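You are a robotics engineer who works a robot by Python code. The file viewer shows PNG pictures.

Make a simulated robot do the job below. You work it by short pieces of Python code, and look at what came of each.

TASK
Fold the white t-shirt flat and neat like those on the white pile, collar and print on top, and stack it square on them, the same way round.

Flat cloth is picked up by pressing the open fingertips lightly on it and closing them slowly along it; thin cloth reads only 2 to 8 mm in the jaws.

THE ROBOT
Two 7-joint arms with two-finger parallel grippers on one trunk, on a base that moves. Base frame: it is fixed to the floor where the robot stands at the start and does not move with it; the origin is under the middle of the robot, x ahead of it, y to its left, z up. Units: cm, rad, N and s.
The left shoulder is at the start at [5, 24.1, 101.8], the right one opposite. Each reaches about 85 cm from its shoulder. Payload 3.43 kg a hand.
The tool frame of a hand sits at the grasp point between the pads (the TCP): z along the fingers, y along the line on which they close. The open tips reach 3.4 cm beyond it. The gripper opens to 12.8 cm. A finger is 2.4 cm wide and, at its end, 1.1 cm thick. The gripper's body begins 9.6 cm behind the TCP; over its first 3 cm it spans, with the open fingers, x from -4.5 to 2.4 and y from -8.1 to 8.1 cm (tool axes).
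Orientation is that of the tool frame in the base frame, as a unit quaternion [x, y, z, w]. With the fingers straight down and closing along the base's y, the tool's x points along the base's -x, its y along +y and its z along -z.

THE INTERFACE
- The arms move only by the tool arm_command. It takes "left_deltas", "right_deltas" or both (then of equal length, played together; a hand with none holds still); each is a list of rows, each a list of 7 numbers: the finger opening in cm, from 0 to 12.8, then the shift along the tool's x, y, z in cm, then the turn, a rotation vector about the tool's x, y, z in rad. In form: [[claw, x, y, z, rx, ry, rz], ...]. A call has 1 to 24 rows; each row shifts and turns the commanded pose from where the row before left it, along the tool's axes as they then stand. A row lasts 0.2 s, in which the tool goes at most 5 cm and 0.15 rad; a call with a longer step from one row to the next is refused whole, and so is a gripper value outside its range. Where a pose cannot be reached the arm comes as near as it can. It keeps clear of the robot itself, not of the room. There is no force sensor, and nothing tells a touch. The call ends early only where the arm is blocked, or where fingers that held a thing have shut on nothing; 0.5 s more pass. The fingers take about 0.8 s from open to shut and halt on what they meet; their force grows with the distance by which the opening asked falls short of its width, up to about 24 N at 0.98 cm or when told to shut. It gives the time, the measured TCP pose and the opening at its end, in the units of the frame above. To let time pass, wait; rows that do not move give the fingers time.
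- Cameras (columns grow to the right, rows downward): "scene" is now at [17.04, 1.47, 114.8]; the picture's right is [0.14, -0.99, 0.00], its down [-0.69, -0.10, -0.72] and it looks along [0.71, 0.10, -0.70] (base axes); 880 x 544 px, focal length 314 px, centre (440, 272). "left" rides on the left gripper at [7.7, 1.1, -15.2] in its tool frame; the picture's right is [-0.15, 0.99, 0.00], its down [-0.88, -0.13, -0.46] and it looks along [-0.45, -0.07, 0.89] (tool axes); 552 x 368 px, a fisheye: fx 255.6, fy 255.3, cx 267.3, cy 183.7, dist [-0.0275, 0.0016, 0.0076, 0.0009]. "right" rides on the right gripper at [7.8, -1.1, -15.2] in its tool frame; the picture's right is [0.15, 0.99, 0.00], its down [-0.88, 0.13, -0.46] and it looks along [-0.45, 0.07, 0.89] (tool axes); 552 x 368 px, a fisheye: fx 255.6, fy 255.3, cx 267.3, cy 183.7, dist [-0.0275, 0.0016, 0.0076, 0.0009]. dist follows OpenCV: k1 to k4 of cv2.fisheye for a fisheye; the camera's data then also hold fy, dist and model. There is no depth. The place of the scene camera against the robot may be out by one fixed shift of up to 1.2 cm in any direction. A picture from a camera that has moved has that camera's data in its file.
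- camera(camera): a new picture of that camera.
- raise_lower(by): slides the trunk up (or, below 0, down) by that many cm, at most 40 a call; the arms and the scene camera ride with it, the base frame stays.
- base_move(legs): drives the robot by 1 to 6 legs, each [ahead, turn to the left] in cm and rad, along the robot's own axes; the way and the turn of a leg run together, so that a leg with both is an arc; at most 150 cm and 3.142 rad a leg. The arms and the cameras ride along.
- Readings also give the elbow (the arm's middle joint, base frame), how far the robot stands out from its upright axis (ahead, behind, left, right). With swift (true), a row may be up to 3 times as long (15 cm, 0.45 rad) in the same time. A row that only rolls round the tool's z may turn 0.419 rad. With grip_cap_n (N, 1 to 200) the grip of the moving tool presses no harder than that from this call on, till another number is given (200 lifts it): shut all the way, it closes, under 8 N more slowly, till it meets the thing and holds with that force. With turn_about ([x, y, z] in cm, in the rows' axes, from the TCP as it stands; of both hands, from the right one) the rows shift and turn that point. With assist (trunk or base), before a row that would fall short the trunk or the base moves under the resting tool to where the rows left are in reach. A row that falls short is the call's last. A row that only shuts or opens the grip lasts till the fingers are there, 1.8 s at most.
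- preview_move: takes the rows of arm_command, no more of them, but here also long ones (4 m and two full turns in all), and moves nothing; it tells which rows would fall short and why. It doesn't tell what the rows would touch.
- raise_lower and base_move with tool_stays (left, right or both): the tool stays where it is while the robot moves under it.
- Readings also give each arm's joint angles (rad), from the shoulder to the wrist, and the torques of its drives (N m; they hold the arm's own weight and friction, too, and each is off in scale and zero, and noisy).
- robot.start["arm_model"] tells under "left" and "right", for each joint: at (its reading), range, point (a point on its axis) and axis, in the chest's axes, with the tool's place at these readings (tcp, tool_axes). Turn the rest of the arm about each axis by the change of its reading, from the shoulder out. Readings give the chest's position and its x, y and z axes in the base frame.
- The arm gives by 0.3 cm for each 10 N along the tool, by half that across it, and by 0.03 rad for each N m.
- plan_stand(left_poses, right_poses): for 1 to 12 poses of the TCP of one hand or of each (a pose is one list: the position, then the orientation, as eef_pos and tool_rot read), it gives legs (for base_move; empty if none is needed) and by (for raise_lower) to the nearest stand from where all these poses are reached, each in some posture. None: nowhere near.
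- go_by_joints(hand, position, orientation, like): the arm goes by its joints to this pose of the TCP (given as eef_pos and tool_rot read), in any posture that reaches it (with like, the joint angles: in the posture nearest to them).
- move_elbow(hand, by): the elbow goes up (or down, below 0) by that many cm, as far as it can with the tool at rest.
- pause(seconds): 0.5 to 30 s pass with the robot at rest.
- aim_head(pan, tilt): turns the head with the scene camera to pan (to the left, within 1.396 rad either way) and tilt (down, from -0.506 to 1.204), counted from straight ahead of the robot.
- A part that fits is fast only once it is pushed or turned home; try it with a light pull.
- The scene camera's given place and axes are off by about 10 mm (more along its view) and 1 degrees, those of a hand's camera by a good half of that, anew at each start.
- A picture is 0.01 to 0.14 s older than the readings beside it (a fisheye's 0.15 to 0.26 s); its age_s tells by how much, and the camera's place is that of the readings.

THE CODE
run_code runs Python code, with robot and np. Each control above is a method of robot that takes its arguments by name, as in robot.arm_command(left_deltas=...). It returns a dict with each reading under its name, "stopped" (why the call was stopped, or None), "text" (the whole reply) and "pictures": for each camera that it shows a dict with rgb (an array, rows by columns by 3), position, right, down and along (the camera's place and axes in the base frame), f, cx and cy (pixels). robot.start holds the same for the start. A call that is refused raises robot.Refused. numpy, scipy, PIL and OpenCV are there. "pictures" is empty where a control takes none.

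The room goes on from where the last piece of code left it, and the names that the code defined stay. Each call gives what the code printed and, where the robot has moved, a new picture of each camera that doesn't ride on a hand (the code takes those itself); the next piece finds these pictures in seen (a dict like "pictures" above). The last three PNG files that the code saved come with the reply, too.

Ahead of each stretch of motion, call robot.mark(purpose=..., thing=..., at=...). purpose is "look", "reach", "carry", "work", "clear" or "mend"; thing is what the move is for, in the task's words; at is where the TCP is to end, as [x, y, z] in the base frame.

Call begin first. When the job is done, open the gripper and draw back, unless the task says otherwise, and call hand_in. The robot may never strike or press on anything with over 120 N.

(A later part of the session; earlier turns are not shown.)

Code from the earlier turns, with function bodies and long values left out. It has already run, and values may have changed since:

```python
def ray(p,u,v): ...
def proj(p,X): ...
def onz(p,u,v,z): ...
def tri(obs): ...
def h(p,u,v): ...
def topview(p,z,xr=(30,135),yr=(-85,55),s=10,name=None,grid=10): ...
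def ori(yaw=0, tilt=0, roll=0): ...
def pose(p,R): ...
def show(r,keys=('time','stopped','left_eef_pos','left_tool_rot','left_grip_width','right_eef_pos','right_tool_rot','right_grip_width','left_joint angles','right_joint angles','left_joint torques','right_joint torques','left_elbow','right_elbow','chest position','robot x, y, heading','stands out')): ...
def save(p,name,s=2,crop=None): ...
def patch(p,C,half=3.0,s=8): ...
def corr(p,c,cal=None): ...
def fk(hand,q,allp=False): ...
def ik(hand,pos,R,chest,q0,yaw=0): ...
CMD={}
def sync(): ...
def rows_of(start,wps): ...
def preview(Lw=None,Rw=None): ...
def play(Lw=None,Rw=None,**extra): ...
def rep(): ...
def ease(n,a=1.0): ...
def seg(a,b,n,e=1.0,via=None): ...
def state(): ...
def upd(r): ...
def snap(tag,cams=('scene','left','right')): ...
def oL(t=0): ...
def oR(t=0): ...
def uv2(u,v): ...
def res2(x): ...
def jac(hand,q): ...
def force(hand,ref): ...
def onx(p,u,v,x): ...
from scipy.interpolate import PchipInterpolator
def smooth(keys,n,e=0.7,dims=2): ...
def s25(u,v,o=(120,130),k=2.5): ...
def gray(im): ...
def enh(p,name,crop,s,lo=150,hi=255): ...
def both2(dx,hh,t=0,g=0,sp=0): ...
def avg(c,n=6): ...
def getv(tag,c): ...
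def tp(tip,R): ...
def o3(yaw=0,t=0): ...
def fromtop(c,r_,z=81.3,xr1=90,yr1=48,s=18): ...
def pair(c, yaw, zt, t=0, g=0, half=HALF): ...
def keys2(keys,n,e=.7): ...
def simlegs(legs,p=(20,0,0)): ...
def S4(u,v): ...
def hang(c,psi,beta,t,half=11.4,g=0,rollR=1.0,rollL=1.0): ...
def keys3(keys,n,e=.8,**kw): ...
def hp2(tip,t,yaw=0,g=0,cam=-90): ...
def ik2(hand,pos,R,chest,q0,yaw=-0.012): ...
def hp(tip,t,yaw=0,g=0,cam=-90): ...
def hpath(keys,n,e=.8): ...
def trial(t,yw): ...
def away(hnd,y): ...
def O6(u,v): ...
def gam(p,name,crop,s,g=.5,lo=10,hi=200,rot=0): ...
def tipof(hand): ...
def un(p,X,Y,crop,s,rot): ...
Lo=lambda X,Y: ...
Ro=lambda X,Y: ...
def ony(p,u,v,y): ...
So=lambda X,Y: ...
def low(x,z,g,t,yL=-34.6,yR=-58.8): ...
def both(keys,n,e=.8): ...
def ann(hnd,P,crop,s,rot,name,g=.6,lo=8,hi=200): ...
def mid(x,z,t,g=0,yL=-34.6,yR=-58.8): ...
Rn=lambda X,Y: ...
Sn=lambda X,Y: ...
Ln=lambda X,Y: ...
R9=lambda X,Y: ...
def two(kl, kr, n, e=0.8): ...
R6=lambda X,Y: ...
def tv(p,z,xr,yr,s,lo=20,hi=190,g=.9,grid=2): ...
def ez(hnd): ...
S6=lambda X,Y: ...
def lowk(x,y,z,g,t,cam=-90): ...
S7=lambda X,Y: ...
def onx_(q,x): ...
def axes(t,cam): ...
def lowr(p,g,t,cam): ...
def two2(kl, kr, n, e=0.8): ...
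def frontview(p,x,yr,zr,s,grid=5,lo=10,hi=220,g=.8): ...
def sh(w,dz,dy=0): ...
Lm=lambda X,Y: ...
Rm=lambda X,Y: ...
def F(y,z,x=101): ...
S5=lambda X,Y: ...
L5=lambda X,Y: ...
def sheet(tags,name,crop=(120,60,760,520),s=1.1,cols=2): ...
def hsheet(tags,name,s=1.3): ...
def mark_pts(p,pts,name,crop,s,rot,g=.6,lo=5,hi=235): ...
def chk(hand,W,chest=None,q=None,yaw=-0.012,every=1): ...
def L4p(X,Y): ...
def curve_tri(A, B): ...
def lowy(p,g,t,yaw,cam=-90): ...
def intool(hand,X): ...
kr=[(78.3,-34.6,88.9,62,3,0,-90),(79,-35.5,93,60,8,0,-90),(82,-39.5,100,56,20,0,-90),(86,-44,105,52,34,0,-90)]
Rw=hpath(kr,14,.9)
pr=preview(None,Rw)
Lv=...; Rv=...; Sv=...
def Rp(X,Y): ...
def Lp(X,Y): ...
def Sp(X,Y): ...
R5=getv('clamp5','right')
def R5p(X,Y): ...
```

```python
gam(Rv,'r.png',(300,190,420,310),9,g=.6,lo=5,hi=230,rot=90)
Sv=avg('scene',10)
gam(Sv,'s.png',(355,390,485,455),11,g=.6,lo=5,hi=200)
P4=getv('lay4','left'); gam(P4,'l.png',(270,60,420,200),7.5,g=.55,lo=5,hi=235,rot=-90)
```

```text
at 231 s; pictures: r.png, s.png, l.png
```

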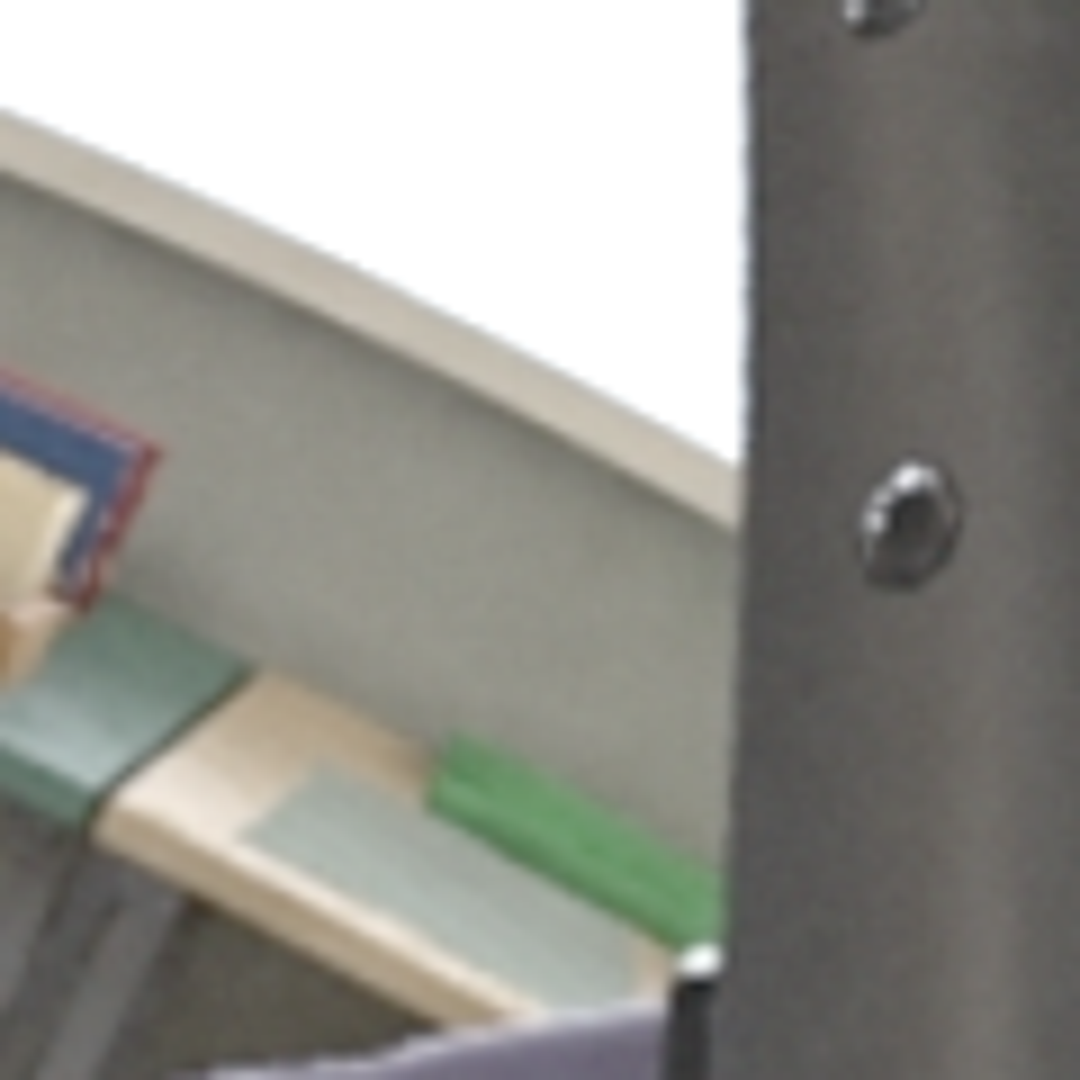

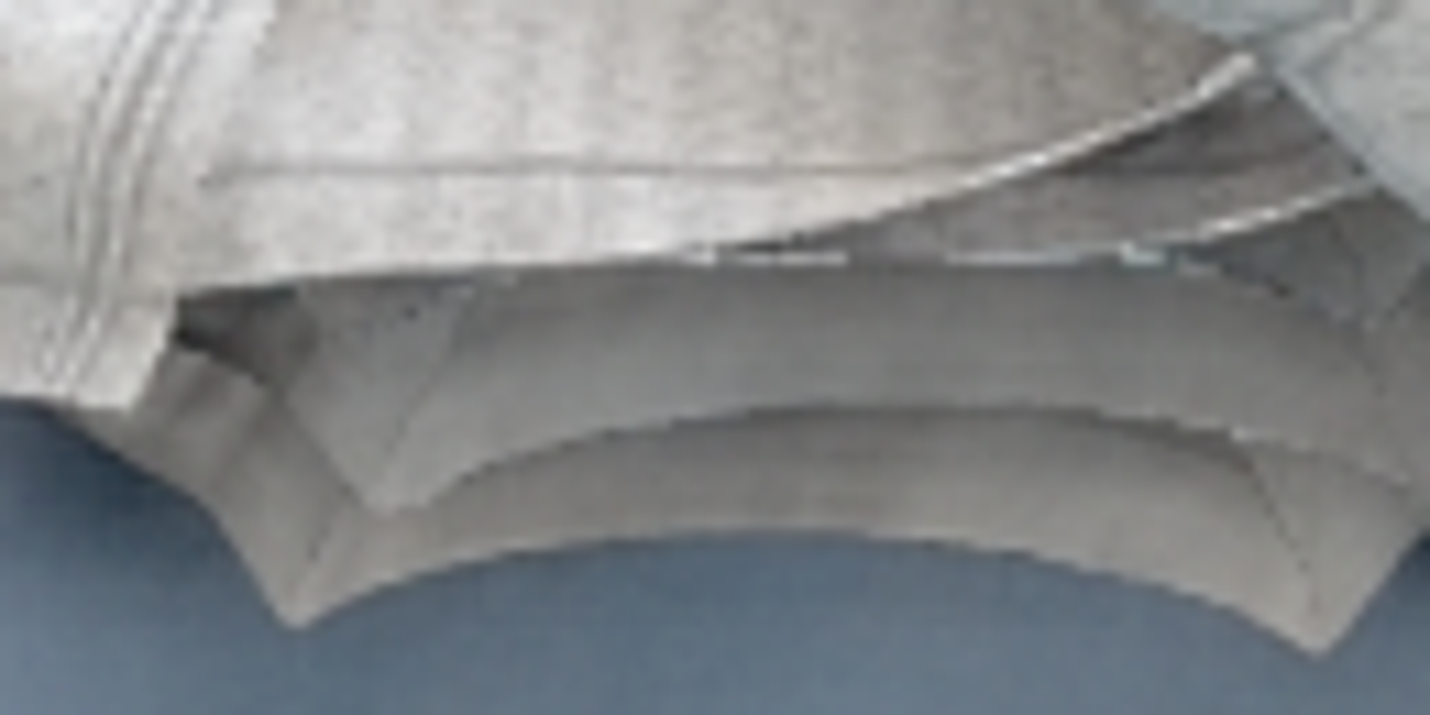

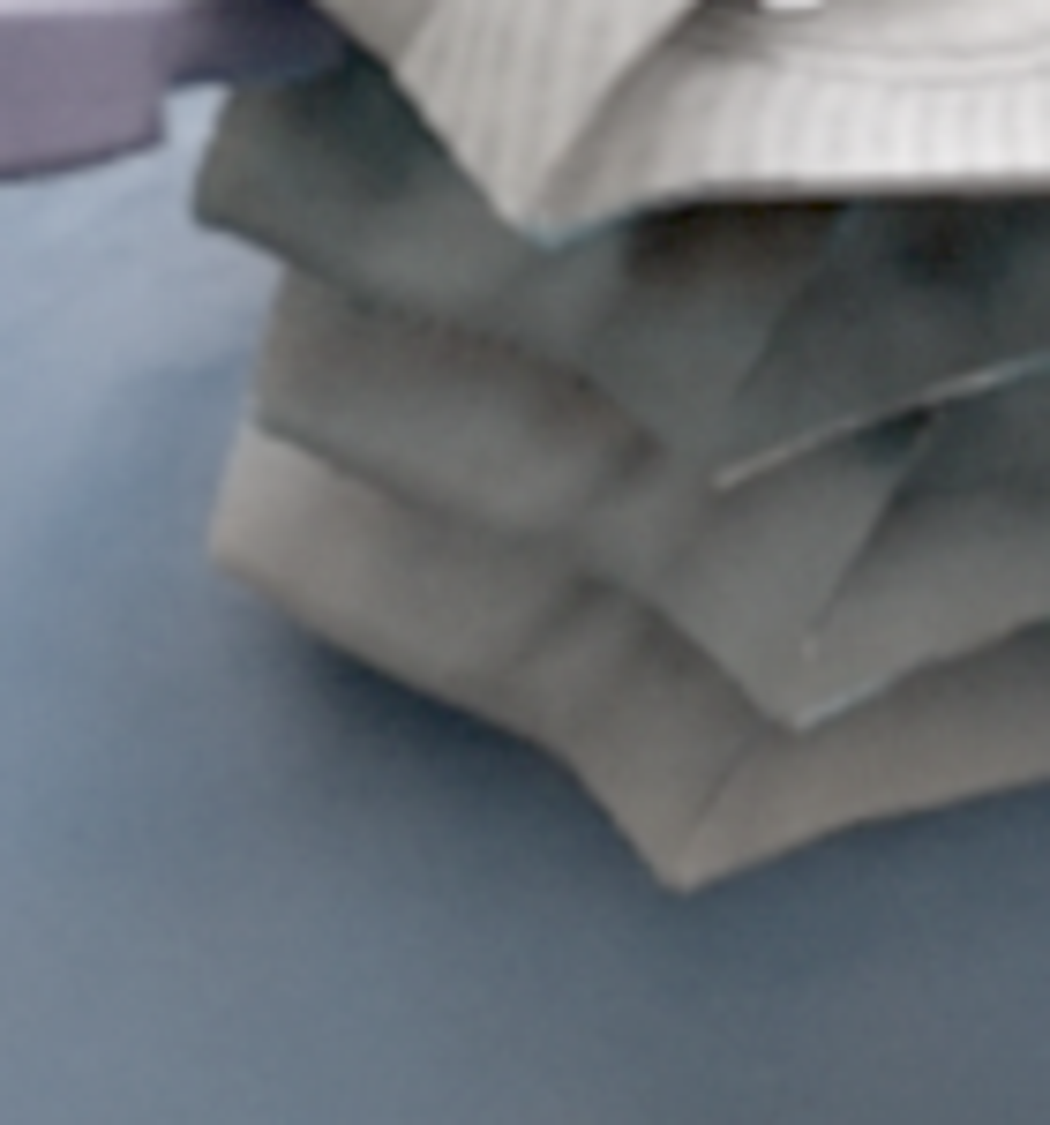

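```python
def P4p(X,Y): return un(P4,X,Y,(270,60,420,200),7.5,-90)
def Sp(X,Y): return (Sv,X/11+355-.5,Y/11+390-.5)
print('bottom',tri([P4p(680,890),Sp(295,630)]),'middle',tri([P4p(800,725),Sp(390,515)]))
R4=getv('lay4','right'); S4=getv('lay4','scene')
print('top tip on x=75.6',onx(*P4p(705,490),75.6),'on y=-39.4',ony(*P4p(705,490),-39.4))
for q in[(620,400),(520,350),(380,305),(200,215)]: print(onz(*P4p(*q),85.0).round(1),onz(*P4p(*q),85.5).round(1))
def Lp(X,Y): return un(Lv,X,Y,(250,90,370,190),10,90)
print('top corner',tri([P4p(200,215),Lp(130,735)]),'mid corner',tri([P4p(255,420),Lp(270,835)]),'bot corner',tri([P4p(212,552),Lp(270,1065)]))
k0=(*tipof('left'),56,-80,4,-90)
kl=[k0,(73.8,-28.5,85.6,57,-62,4.6,-90),lowy((72.8,-33.4,83.4),5,60,-42),lowy((74.6,-35.0,83.5),5,61,-36)]
Lw=hpath(kl,12,.8); chk('left',Lw,every=3); pr=preview(Lw)
```

```text
bottom (array([ 75.33, -38.54,  79.52]), [0.01, 0.01]) middle (array([ 75.75, -40.  ,  81.67]), [0.01, 0.01])
top tip on x=75.6 [ 75.6  -39.58  85.02] on y=-39.4 [ 76.32 -39.4   84.38]
[ 77.  -38.6  85. ] [ 76.4 -38.8  85.5]
[ 77.9 -37.5  85. ] [ 77.2 -37.7  85.5]
[ 78.9 -35.7  85. ] [ 78.2 -36.1  85.5]
[ 81.1 -32.9  85. ] [ 80.3 -33.3  85.5]
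top corner (array([ 81.84, -32.5 ,  84.6 ]), [0.02, 0.02]) mid corner (array([ 80.19, -33.25,  82.77]), [0.19, 0.19]) bot corner (array([ 80.23, -31.95,  80.6 ]), [0.24, 0.24])
0 [ 76.6 -24.8  85.5] [ 1.55  1.2  -1.99  1.58 -0.43  0.85 -0.1 ] err 0.0 elbow [ 46.   6. 113.]
3 [ 74.2 -27.2  85.6] [ 1.59  1.34 -2.07  1.89 -0.55  0.52  0.1 ] err 0.0 elbow [ 42.   7. 114.]
6 [ 73.7 -31.4  85.6] [ 1.84  1.27 -2.45  2.18 -0.18 -0.06 -0.11] err 0.01 elbow [ 44.   7. 116.]
9 [ 74.2 -34.9  85.6] [ 1.51  1.17 -2.17  2.33 -0.23 -0.54  0.01] err 0.0 elbow [ 47.   5. 113.]
11 [ 75.6 -35.7  85.7] [ 1.48  1.09 -2.14  2.31 -0.22 -0.65  0.06] err 0.0 elbow [ 49.   4. 112.]
every row is in reach
at 231 s; pictures: scene
```

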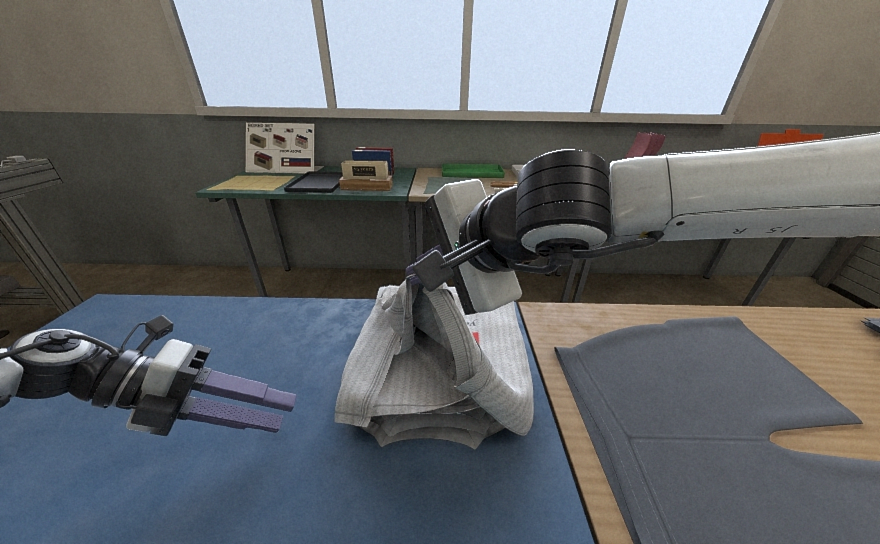

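```python
kl=[k0,(73.8,-28.5,85.6,57,-62,4.6,-90),lowy((72.8,-33.6,83.4),5,60,-40),lowy((75.0,-35.7,83.4),5,62,-31),lowy((77.3,-37.0,83.7),5,63,-28)]
Lw=hpath(kl,14,.7)
kl2=[lowy((77.3,-37.0,83.7),5,63,-28),lowy((77.7,-37.2,85.2),5,64,-28),lowy((78.3,-37.5,86.9),5,66,-28),lowy((79.2,-38.0,89.0),5,68,-28)]
Lw2=hpath(kl2,8,.6)
pr=preview(Lw+Lw2)
if 'every row is in reach' in pr['text']:
    robot.mark(purpose='mend',thing='white t-shirt (take its hem at the left fold line)',at=[float(v) for v in Lw2[-1][0]])
    play(Lw+Lw2); rep()
    V=snap('scoop6'); Lv=avg('left',4);Rv=avg('right',4); Sv=avg('scene',4)
    gam(Lv,'l.png',(180,30,380,250),5,g=.7,lo=5,hi=245,rot=90); gam(Rv,'r.png',(60,0,260,200),5,g=.7,lo=5,hi=245,rot=90); gam(Sv,'s.png',(290,330,460,460),7.5,g=.7,lo=5,hi=220)
```

```text
every row is in reach
left pos [ 77.16 -36.96  92.64] err [-0.08 -0.    0.05] roterr(deg) [0.18 0.3  0.04] grip 4.85
   q [1.55, 0.913, -2.087, 2.311, -0.171, -0.925, 0.187] tau [11.45, 1.06, 4.62, 2.34, -0.73, -0.11, -0.12] elbow [53.8, 0.7, 113.3]
right pos [ 83.87 -45.44 106.97] err [ 0.09  0.06 -0.12] roterr(deg) [-0.    0.27 -0.02] grip 0.37
   q [2.007, 0.482, -1.859, 1.866, -2.004, 0.787, -0.485] tau [11.55, -0.21, 7.04, -2.7, -0.43, -0.38, -0.13] elbow [58.3, -83.7, 126.2]
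t 235.8 chest [27.86, -46.54, 114.73]
at 236 s; pictures: scene, l.png, r.png, s.png
```

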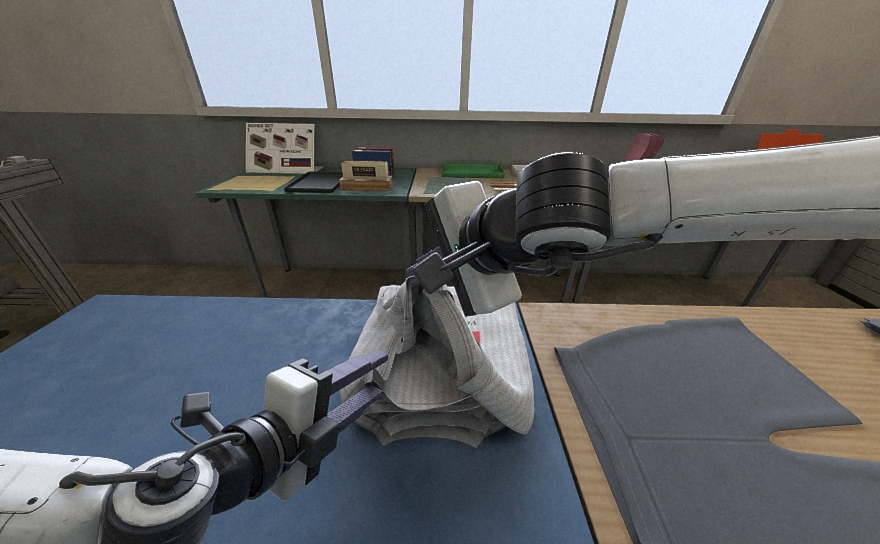

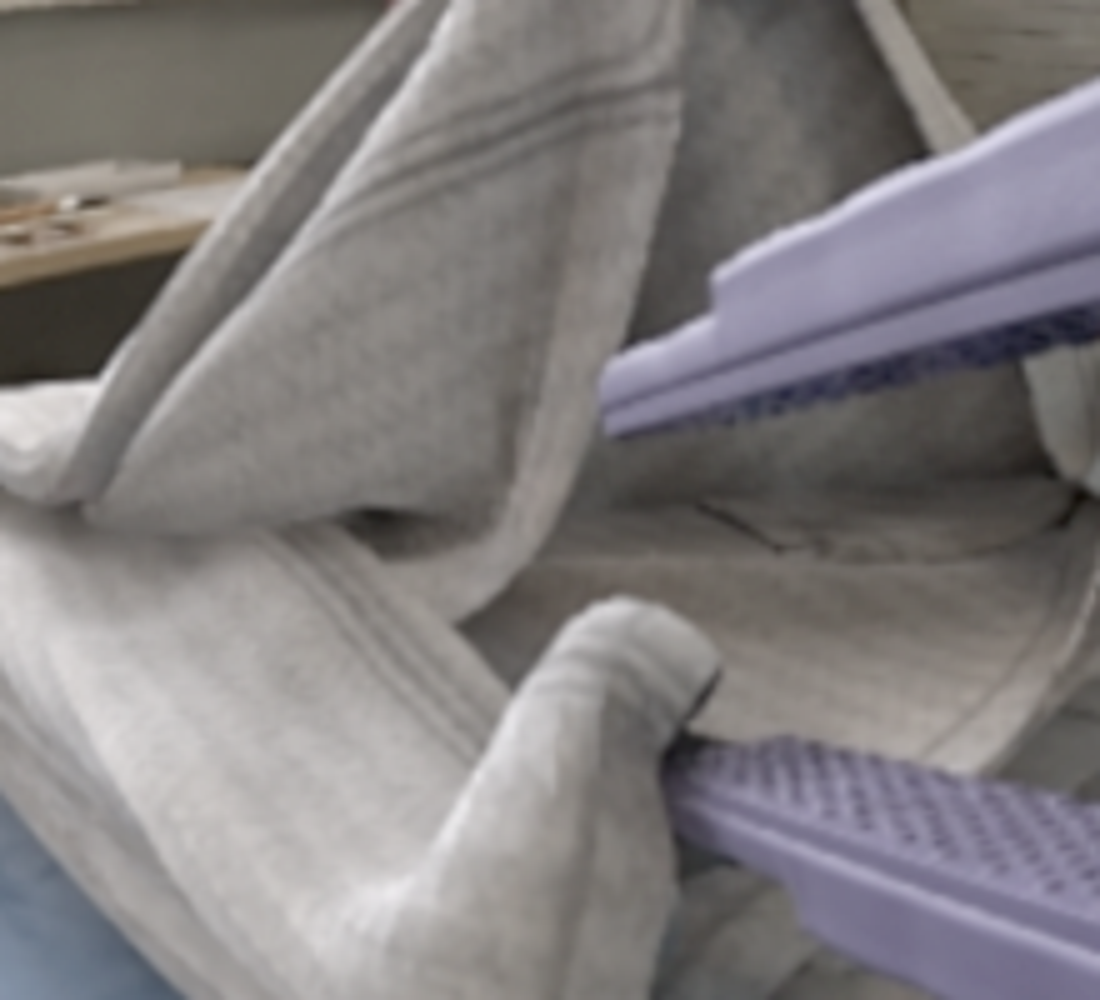

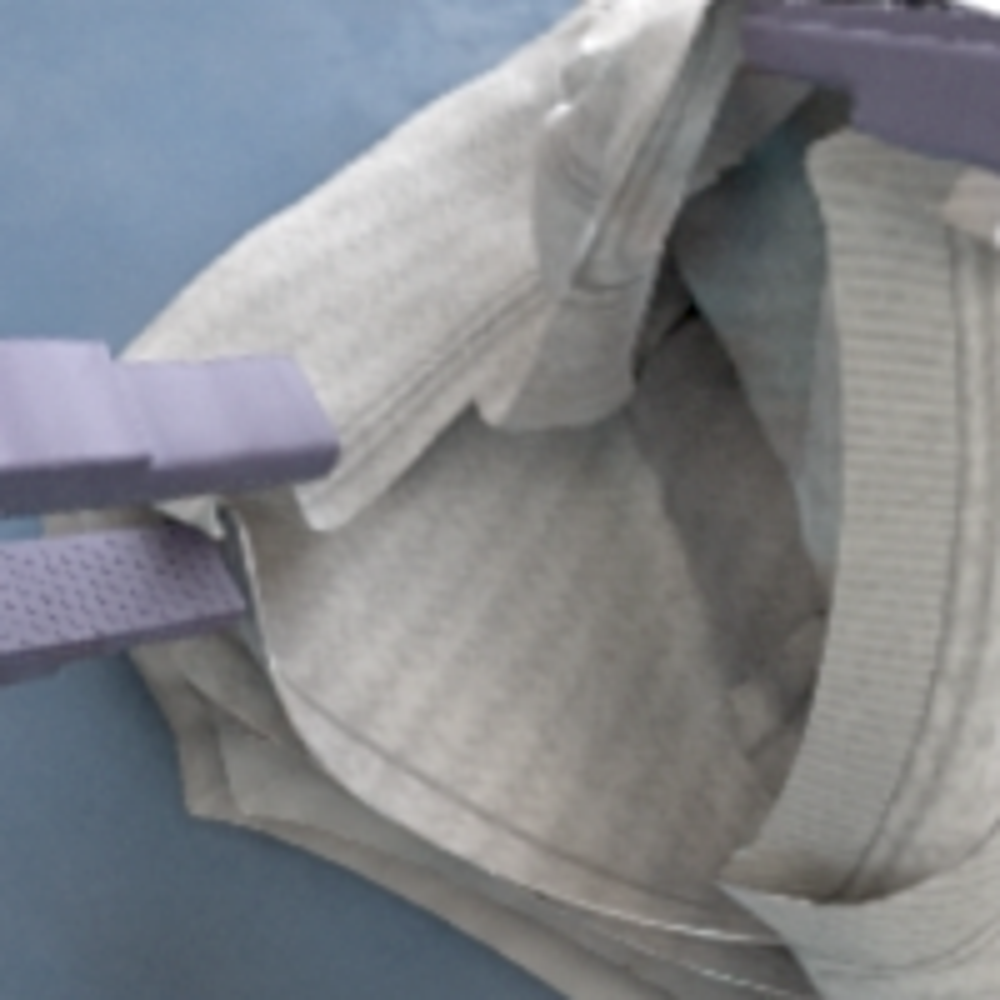

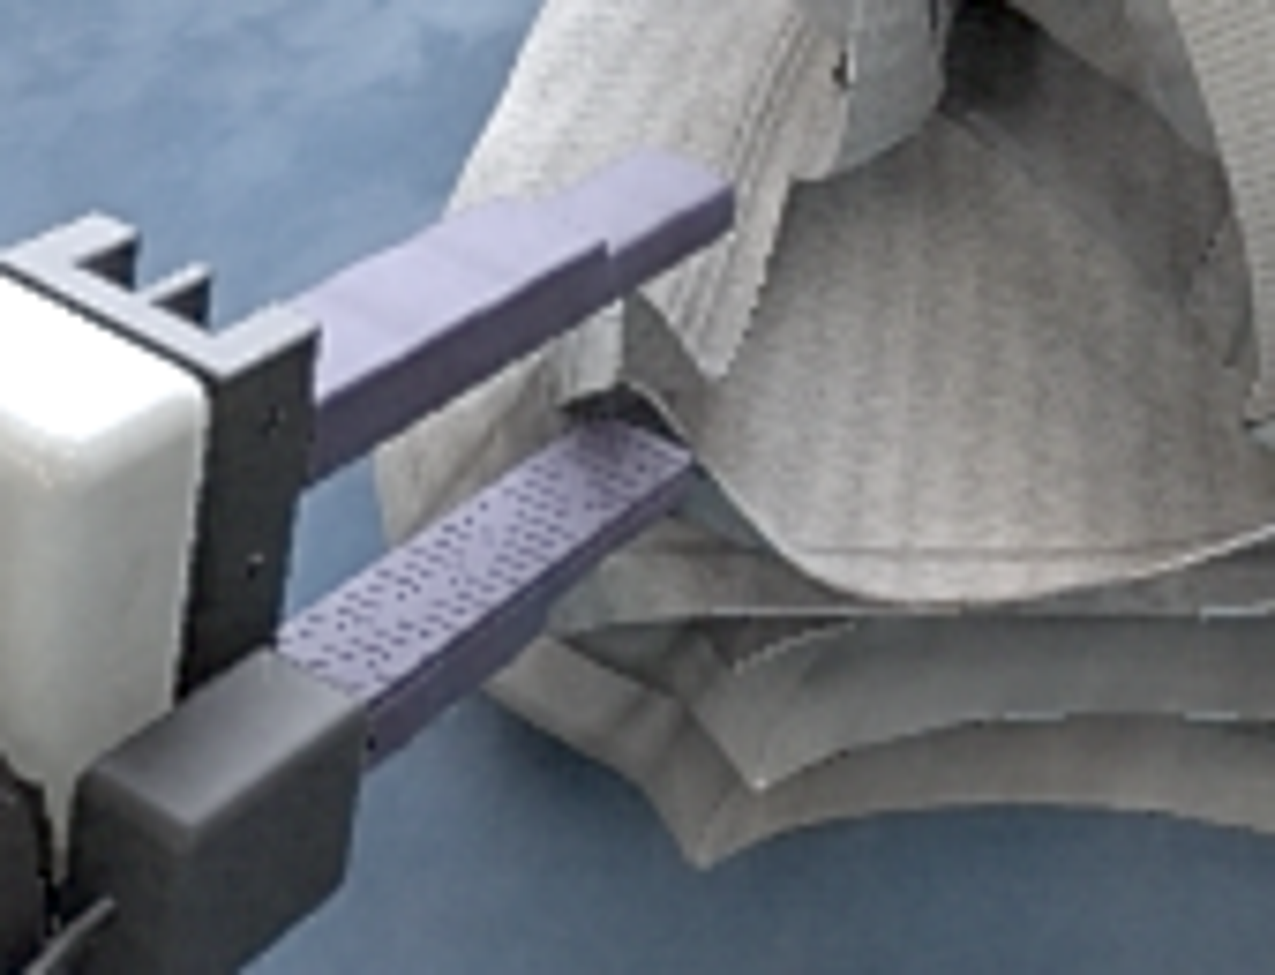

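```python
def Rp(X,Y): return un(Rv,X,Y,(60,0,260,200),5,90)
def Lp(X,Y): return un(Lv,X,Y,(180,30,380,250),5,90)
def Sp(X,Y): return (Sv,X/7.5+290-.5,Y/7.5+330-.5)
print('u',CMD['left'][1].apply([0,1,0]).round(2),'x',CMD['left'][1].apply([1,0,0]).round(2))
for nm,o in [('tipL',[Sp(618,418),Lp(672,770),Rp(215,538)]),('tipR',[Sp(690,452),Rp(243,605)]),('hood corner',[Sp(562,408),Lp(720,672),Rp(218,540)]),('hood corner2',[Sp(562,408),Lp(690,715)]),('hood r',[Sp(622,385),Lp(720,672)]),('hood top',[Sp(628,292),Lp(620,598)]),('valley',[Sp(718,378),Rp(320,530)])]:
    X,e=tri(o); print(nm,X.round(1),e,intool('left',X))
for X,e in curve_tri([Sp(*q) for q in[(625,385),(660,405),(695,455),(740,520),(790,575)]],[Rp(*q) for q in[(220,510),(240,525),(252,590),(265,650),(290,710),(320,760),(380,810)]]): print(X,e,intool('left',X))
gam(Sv,'s.png',(350,355,400,410),20,g=.7,lo=5,hi=220); gam(Lv,'l.png',(205,120,285,190),14,g=.7,lo=5,hi=245,rot=90); gam(Rv,'r.png',(120,20,180,80),16,g=.7,lo=5,hi=245,rot=90)
```

```text
u [ 0.33 -0.18  0.93] x [ 0.47  0.88 -0.  ]
tipL [ 79.5 -37.3  89. ] [0.16, 0.08, 0.12] [ 0.7 -2.5 -0. ]
tipR [ 78.4 -39.   89.5] [0.05, 0.05] [-1.2 -2.2 -0.4]
hood corner [ 78.6 -37.3  90.8] [0.87, 0.14, 0.8] [ 0.3 -1.1 -1.4]
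hood corner2 [ 78.5 -36.4  90.7] [0.01, 0.01] [ 1.  -1.4 -1.9]
hood r [ 78.8 -37.6  90.8] [0.08, 0.08] [ 0.2 -1.  -1.2]
hood top [ 80.7 -37.5  91.5] [0.06, 0.06] [1.2 0.2 0. ]
valley [ 81.9 -38.8  87.5] [0.0, 0.0] [ 0.6 -2.9  3.2]
[79.9, -37.4, 89.7] 0.0 [ 0.9 -1.7  0. ]
[79.8, -38.1, 89.2] 0.0 [ 0.2 -2.1  0.5]
[79.0, -38.8, 88.6] 0.0 [-0.8 -2.8  0.3]
[78.2, -39.8, 87.6] 0.0 [-2.1 -3.8  0.5]
[77.7, -40.8, 86.6] 0.0 [-3.2 -4.7  0.9]
at 236 s; pictures: s.png, l.png, r.png
```

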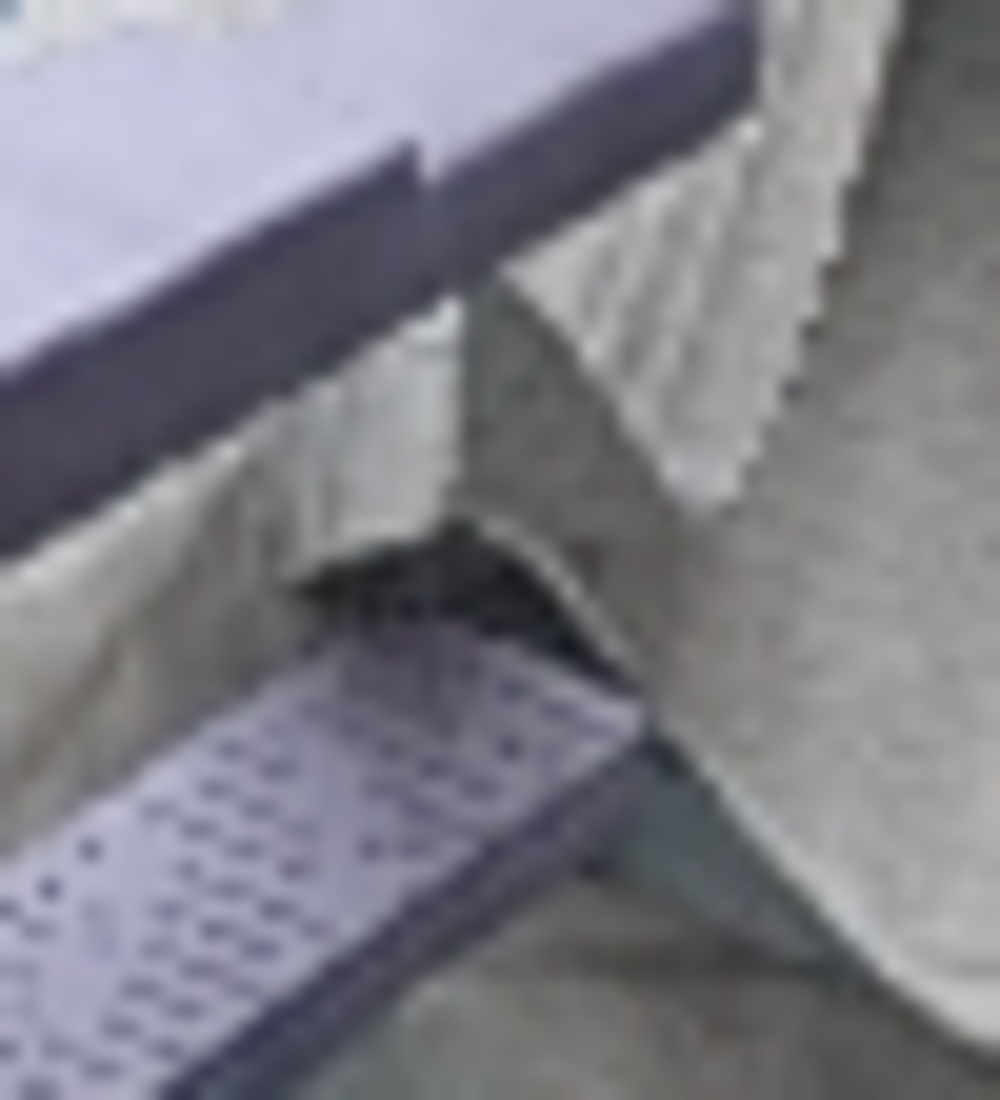

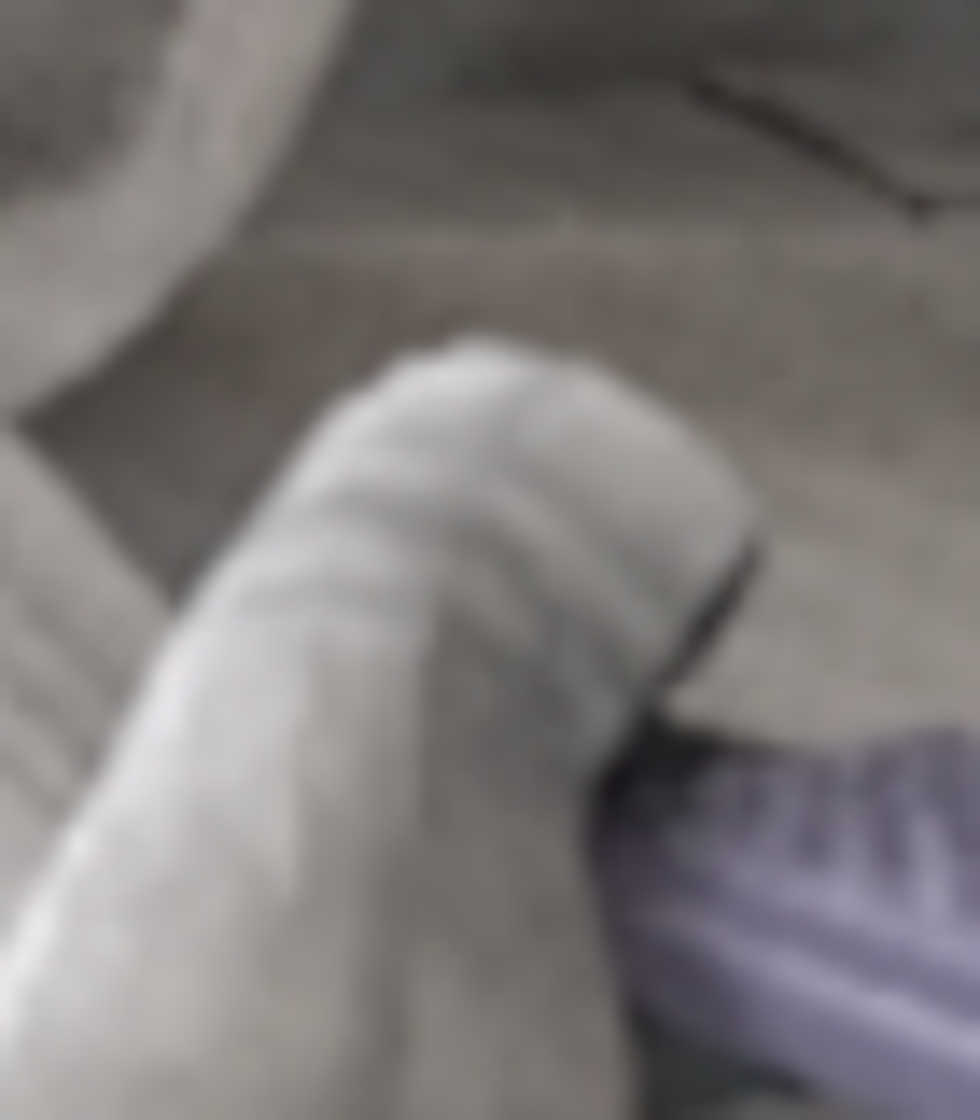

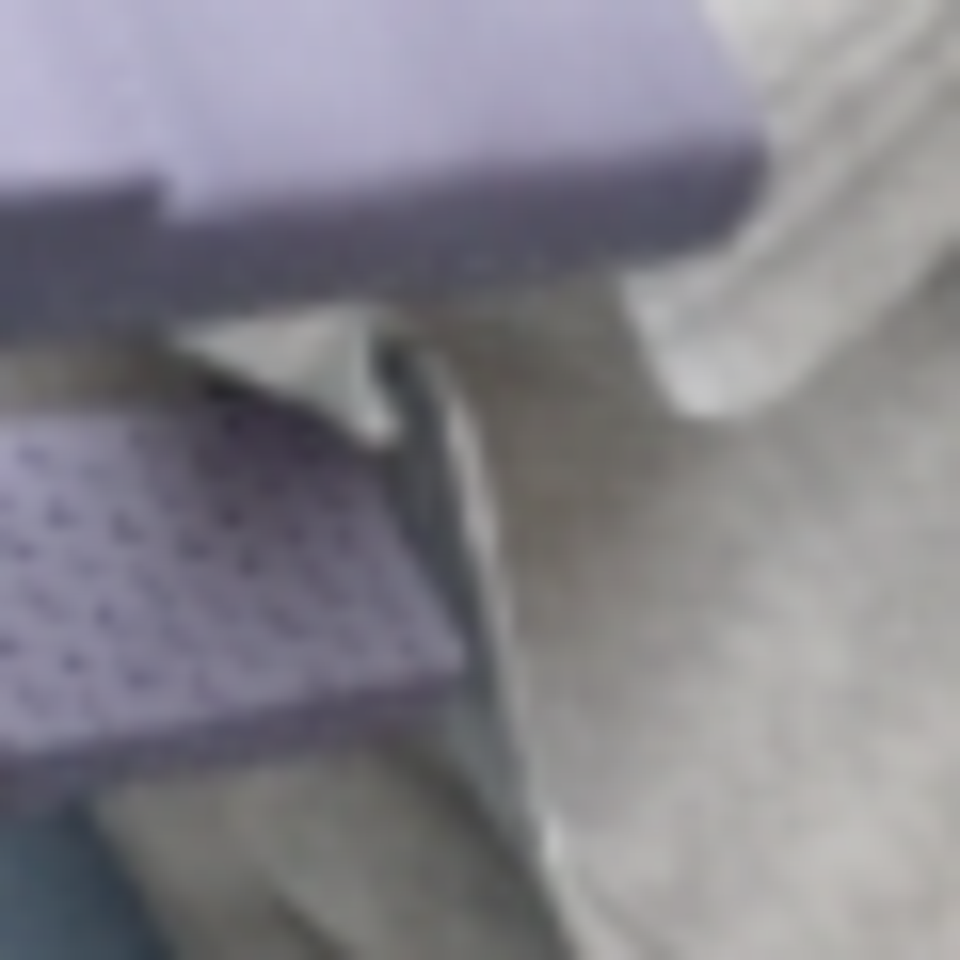

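```python
kl=[lowy((79.2,-38.0,89.0),5,68,-28),lowy((80.0,-37.4,90.1),3.6,68,-28),lowy((80.35,-37.55,90.25),1.8,68,-28),lowy((80.45,-37.6,90.3),0,68,-28)]
Lw=hpath(kl,7,.3); Lw+=[Lw[-1]]
play(Lw); rep()
V=snap('clamp6'); Lv=avg('left',4);Rv=avg('right',4); Sv=avg('scene',4)
gam(Lv,'l.png',(200,90,340,220),8,g=.7,lo=5,hi=245,rot=90); gam(Rv,'r.png',(90,0,210,110),9,g=.7,lo=5,hi=245,rot=90); gam(Sv,'s.png',(325,345,425,430),12,g=.7,lo=5,hi=220)
```

```text
left pos [ 77.64 -36.14  91.64] err [-0.03 -0.02  0.07] roterr(deg) [0.18 0.3  0.04] grip 0.18
   q [1.52, 0.935, -2.086, 2.283, -0.213, -0.885, 0.195] tau [10.81, 1.45, 4.7, 2.04, -0.8, -0.23, -0.08] elbow [53.3, 1.1, 112.7]
right pos [ 83.87 -45.43 106.98] err [ 0.09  0.07 -0.11] roterr(deg) [-0.    0.27 -0.02] grip 0.37
   q [2.007, 0.482, -1.859, 1.866, -2.004, 0.787, -0.485] tau [11.55, 0.09, 6.79, -2.33, -0.44, -0.4, -0.14] elbow [58.3, -83.7, 126.2]
t 237.6 chest [27.87, -46.54, 114.73]
at 238 s; pictures: scene, l.png, r.png, s.png
```

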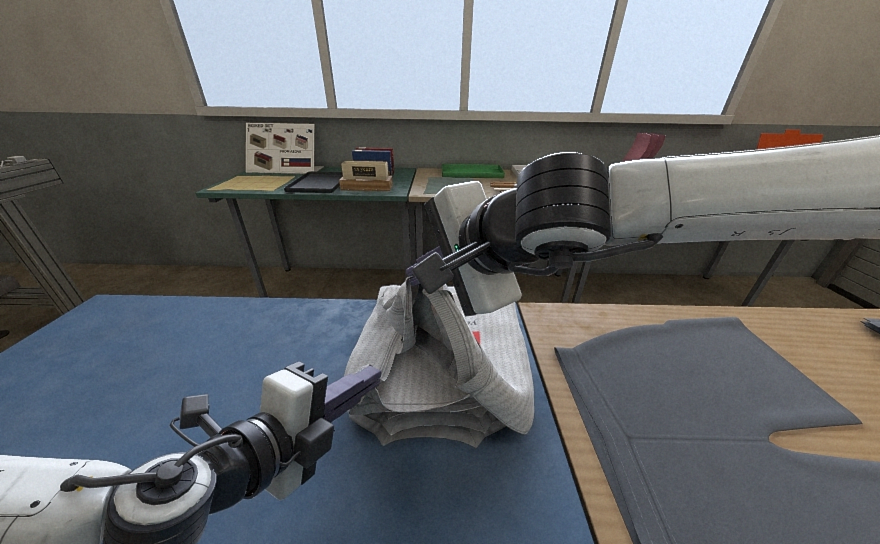

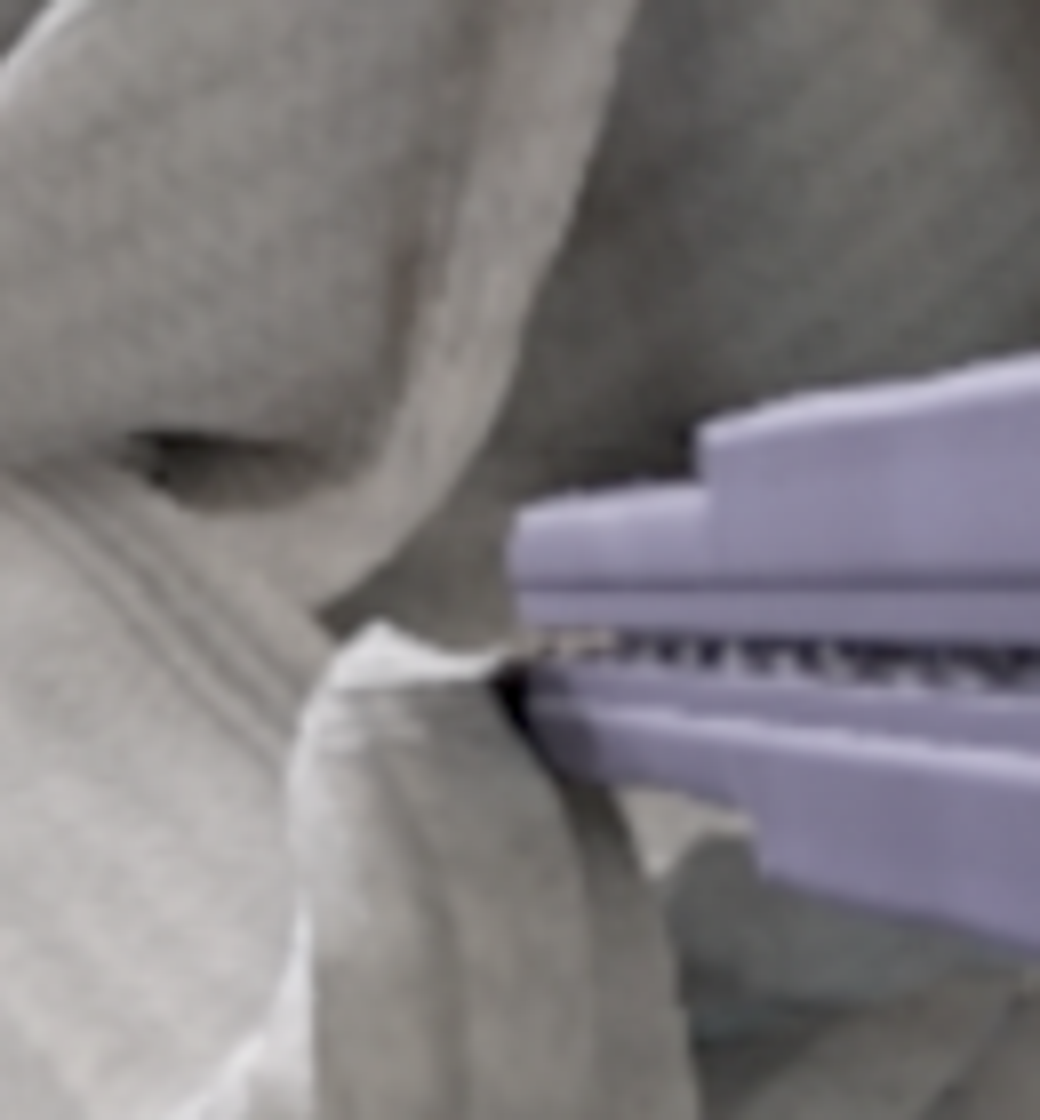

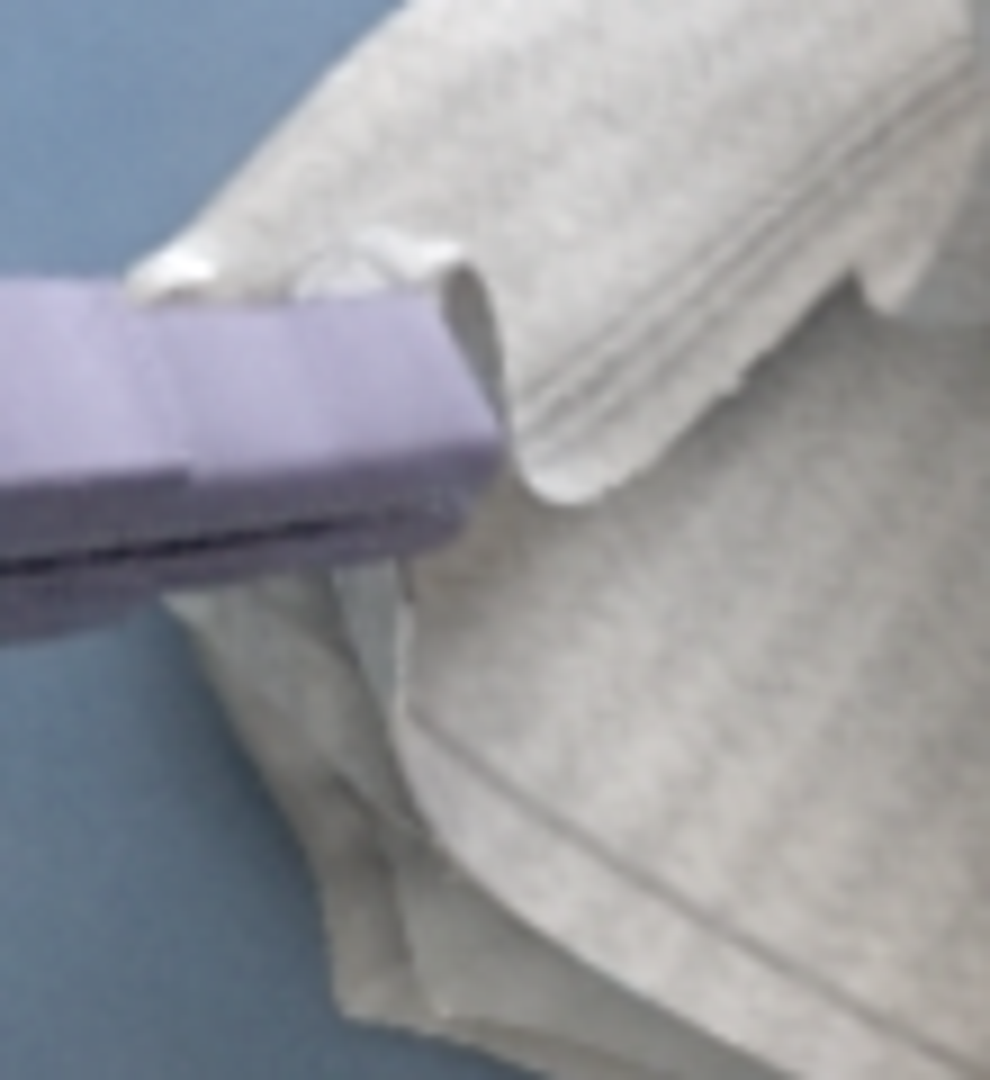

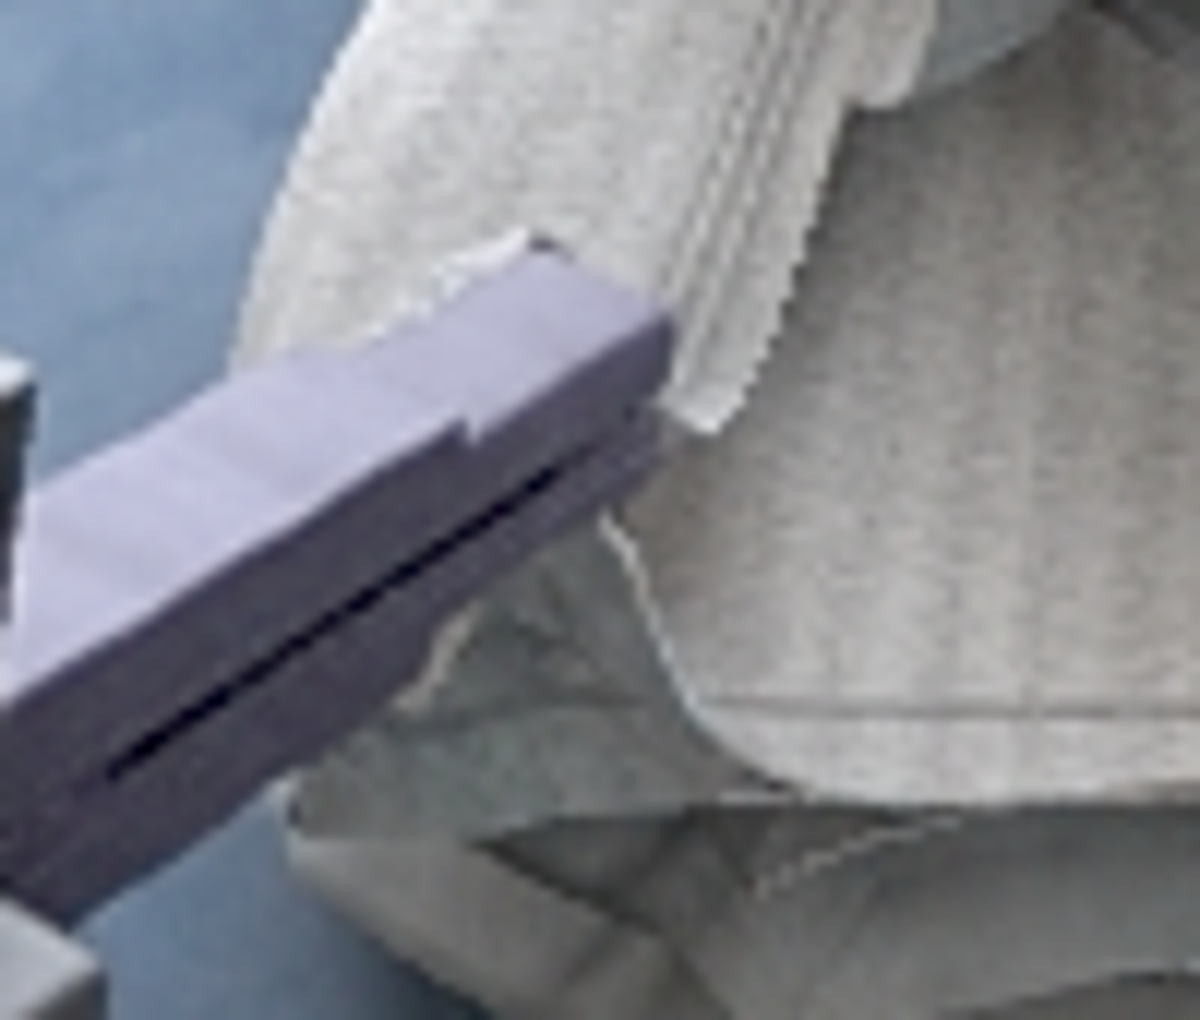

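```python
def twoh(kl,kr,n,e=.8):
    kl=np.array(kl,float);kr=np.array(kr,float); K=np.hstack([kl,kr]); w=np.array([.7,.7,.7,.2,.2,0,.15]*2)
    d=np.r_[0,np.cumsum(np.linalg.norm(np.diff(K*w,axis=0),axis=1))]
    P_=PchipInterpolator(d/d[-1],K)(np.minimum(ease(n,e),1))
    return [hp(k[0:3],k[3],k[4],k[5],k[6]) for k in P_],[hp(k[7:10],k[10],k[11],k[12],k[13]) for k in P_]
kl=[(80.45,-37.6,90.3,68,-28,0,-90),(78.5,-35,97,65,-30,0,-90),(76,-28,107,60,-38,0,-90)]
kr=[(86,-44,105,52,34,0,-90),(85.5,-45.5,108.5,53,36,0,-90),(84,-48,114,55,40,0,-90)]
Lw,Rw=twoh(kl,kr,13,.9)
pr=preview(Lw,Rw)
if 'every row is in reach' in pr['text']:
    robot.mark(purpose='mend',thing='white t-shirt (lift it off the pile by its left edge)',at=[float(v) for v in Lw[-1][0]])
    play(Lw,Rw); rep()
    V=snap('lift6'); Lv=avg('left',3);Rv=avg('right',3)
    gam(Lv,'l.png',(100,20,400,300),3.6,g=.7,lo=5,hi=245,rot=90); gam(Rv,'r.png',(40,0,400,300),3.2,g=.7,lo=5,hi=245,rot=90); save(V['scene'],'s.png',3,(200,100,620,480))
```

```text
every row is in reach
left pos [ 73.72 -26.27 108.83] err [ 0.04 -0.08  0.13] roterr(deg) [ 0.21 -0.03 -0.01] grip 0.18
   q [2.316, 1.491, -2.087, 2.372, 1.456, -0.679, -1.206] tau [7.48, -4.58, 5.04, -1.29, -0.33, 0.79, 0.0] elbow [37.4, 8.2, 116.8]
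right pos [ 82.02 -49.69 115.87] err [ 0.15  0.1  -0.08] roterr(deg) [-0.23  0.47 -0.12] grip 0.37
   q [2.143, 0.675, -1.772, 1.897, -1.655, 0.775, -0.867] tau [10.55, -0.65, 6.73, -3.14, -0.42, -0.7, -0.09] elbow [53.9, -88.9, 128.1]
t 240.6 chest [27.88, -46.55, 114.62]
at 241 s; pictures: scene, l.png, r.png, s.png
```

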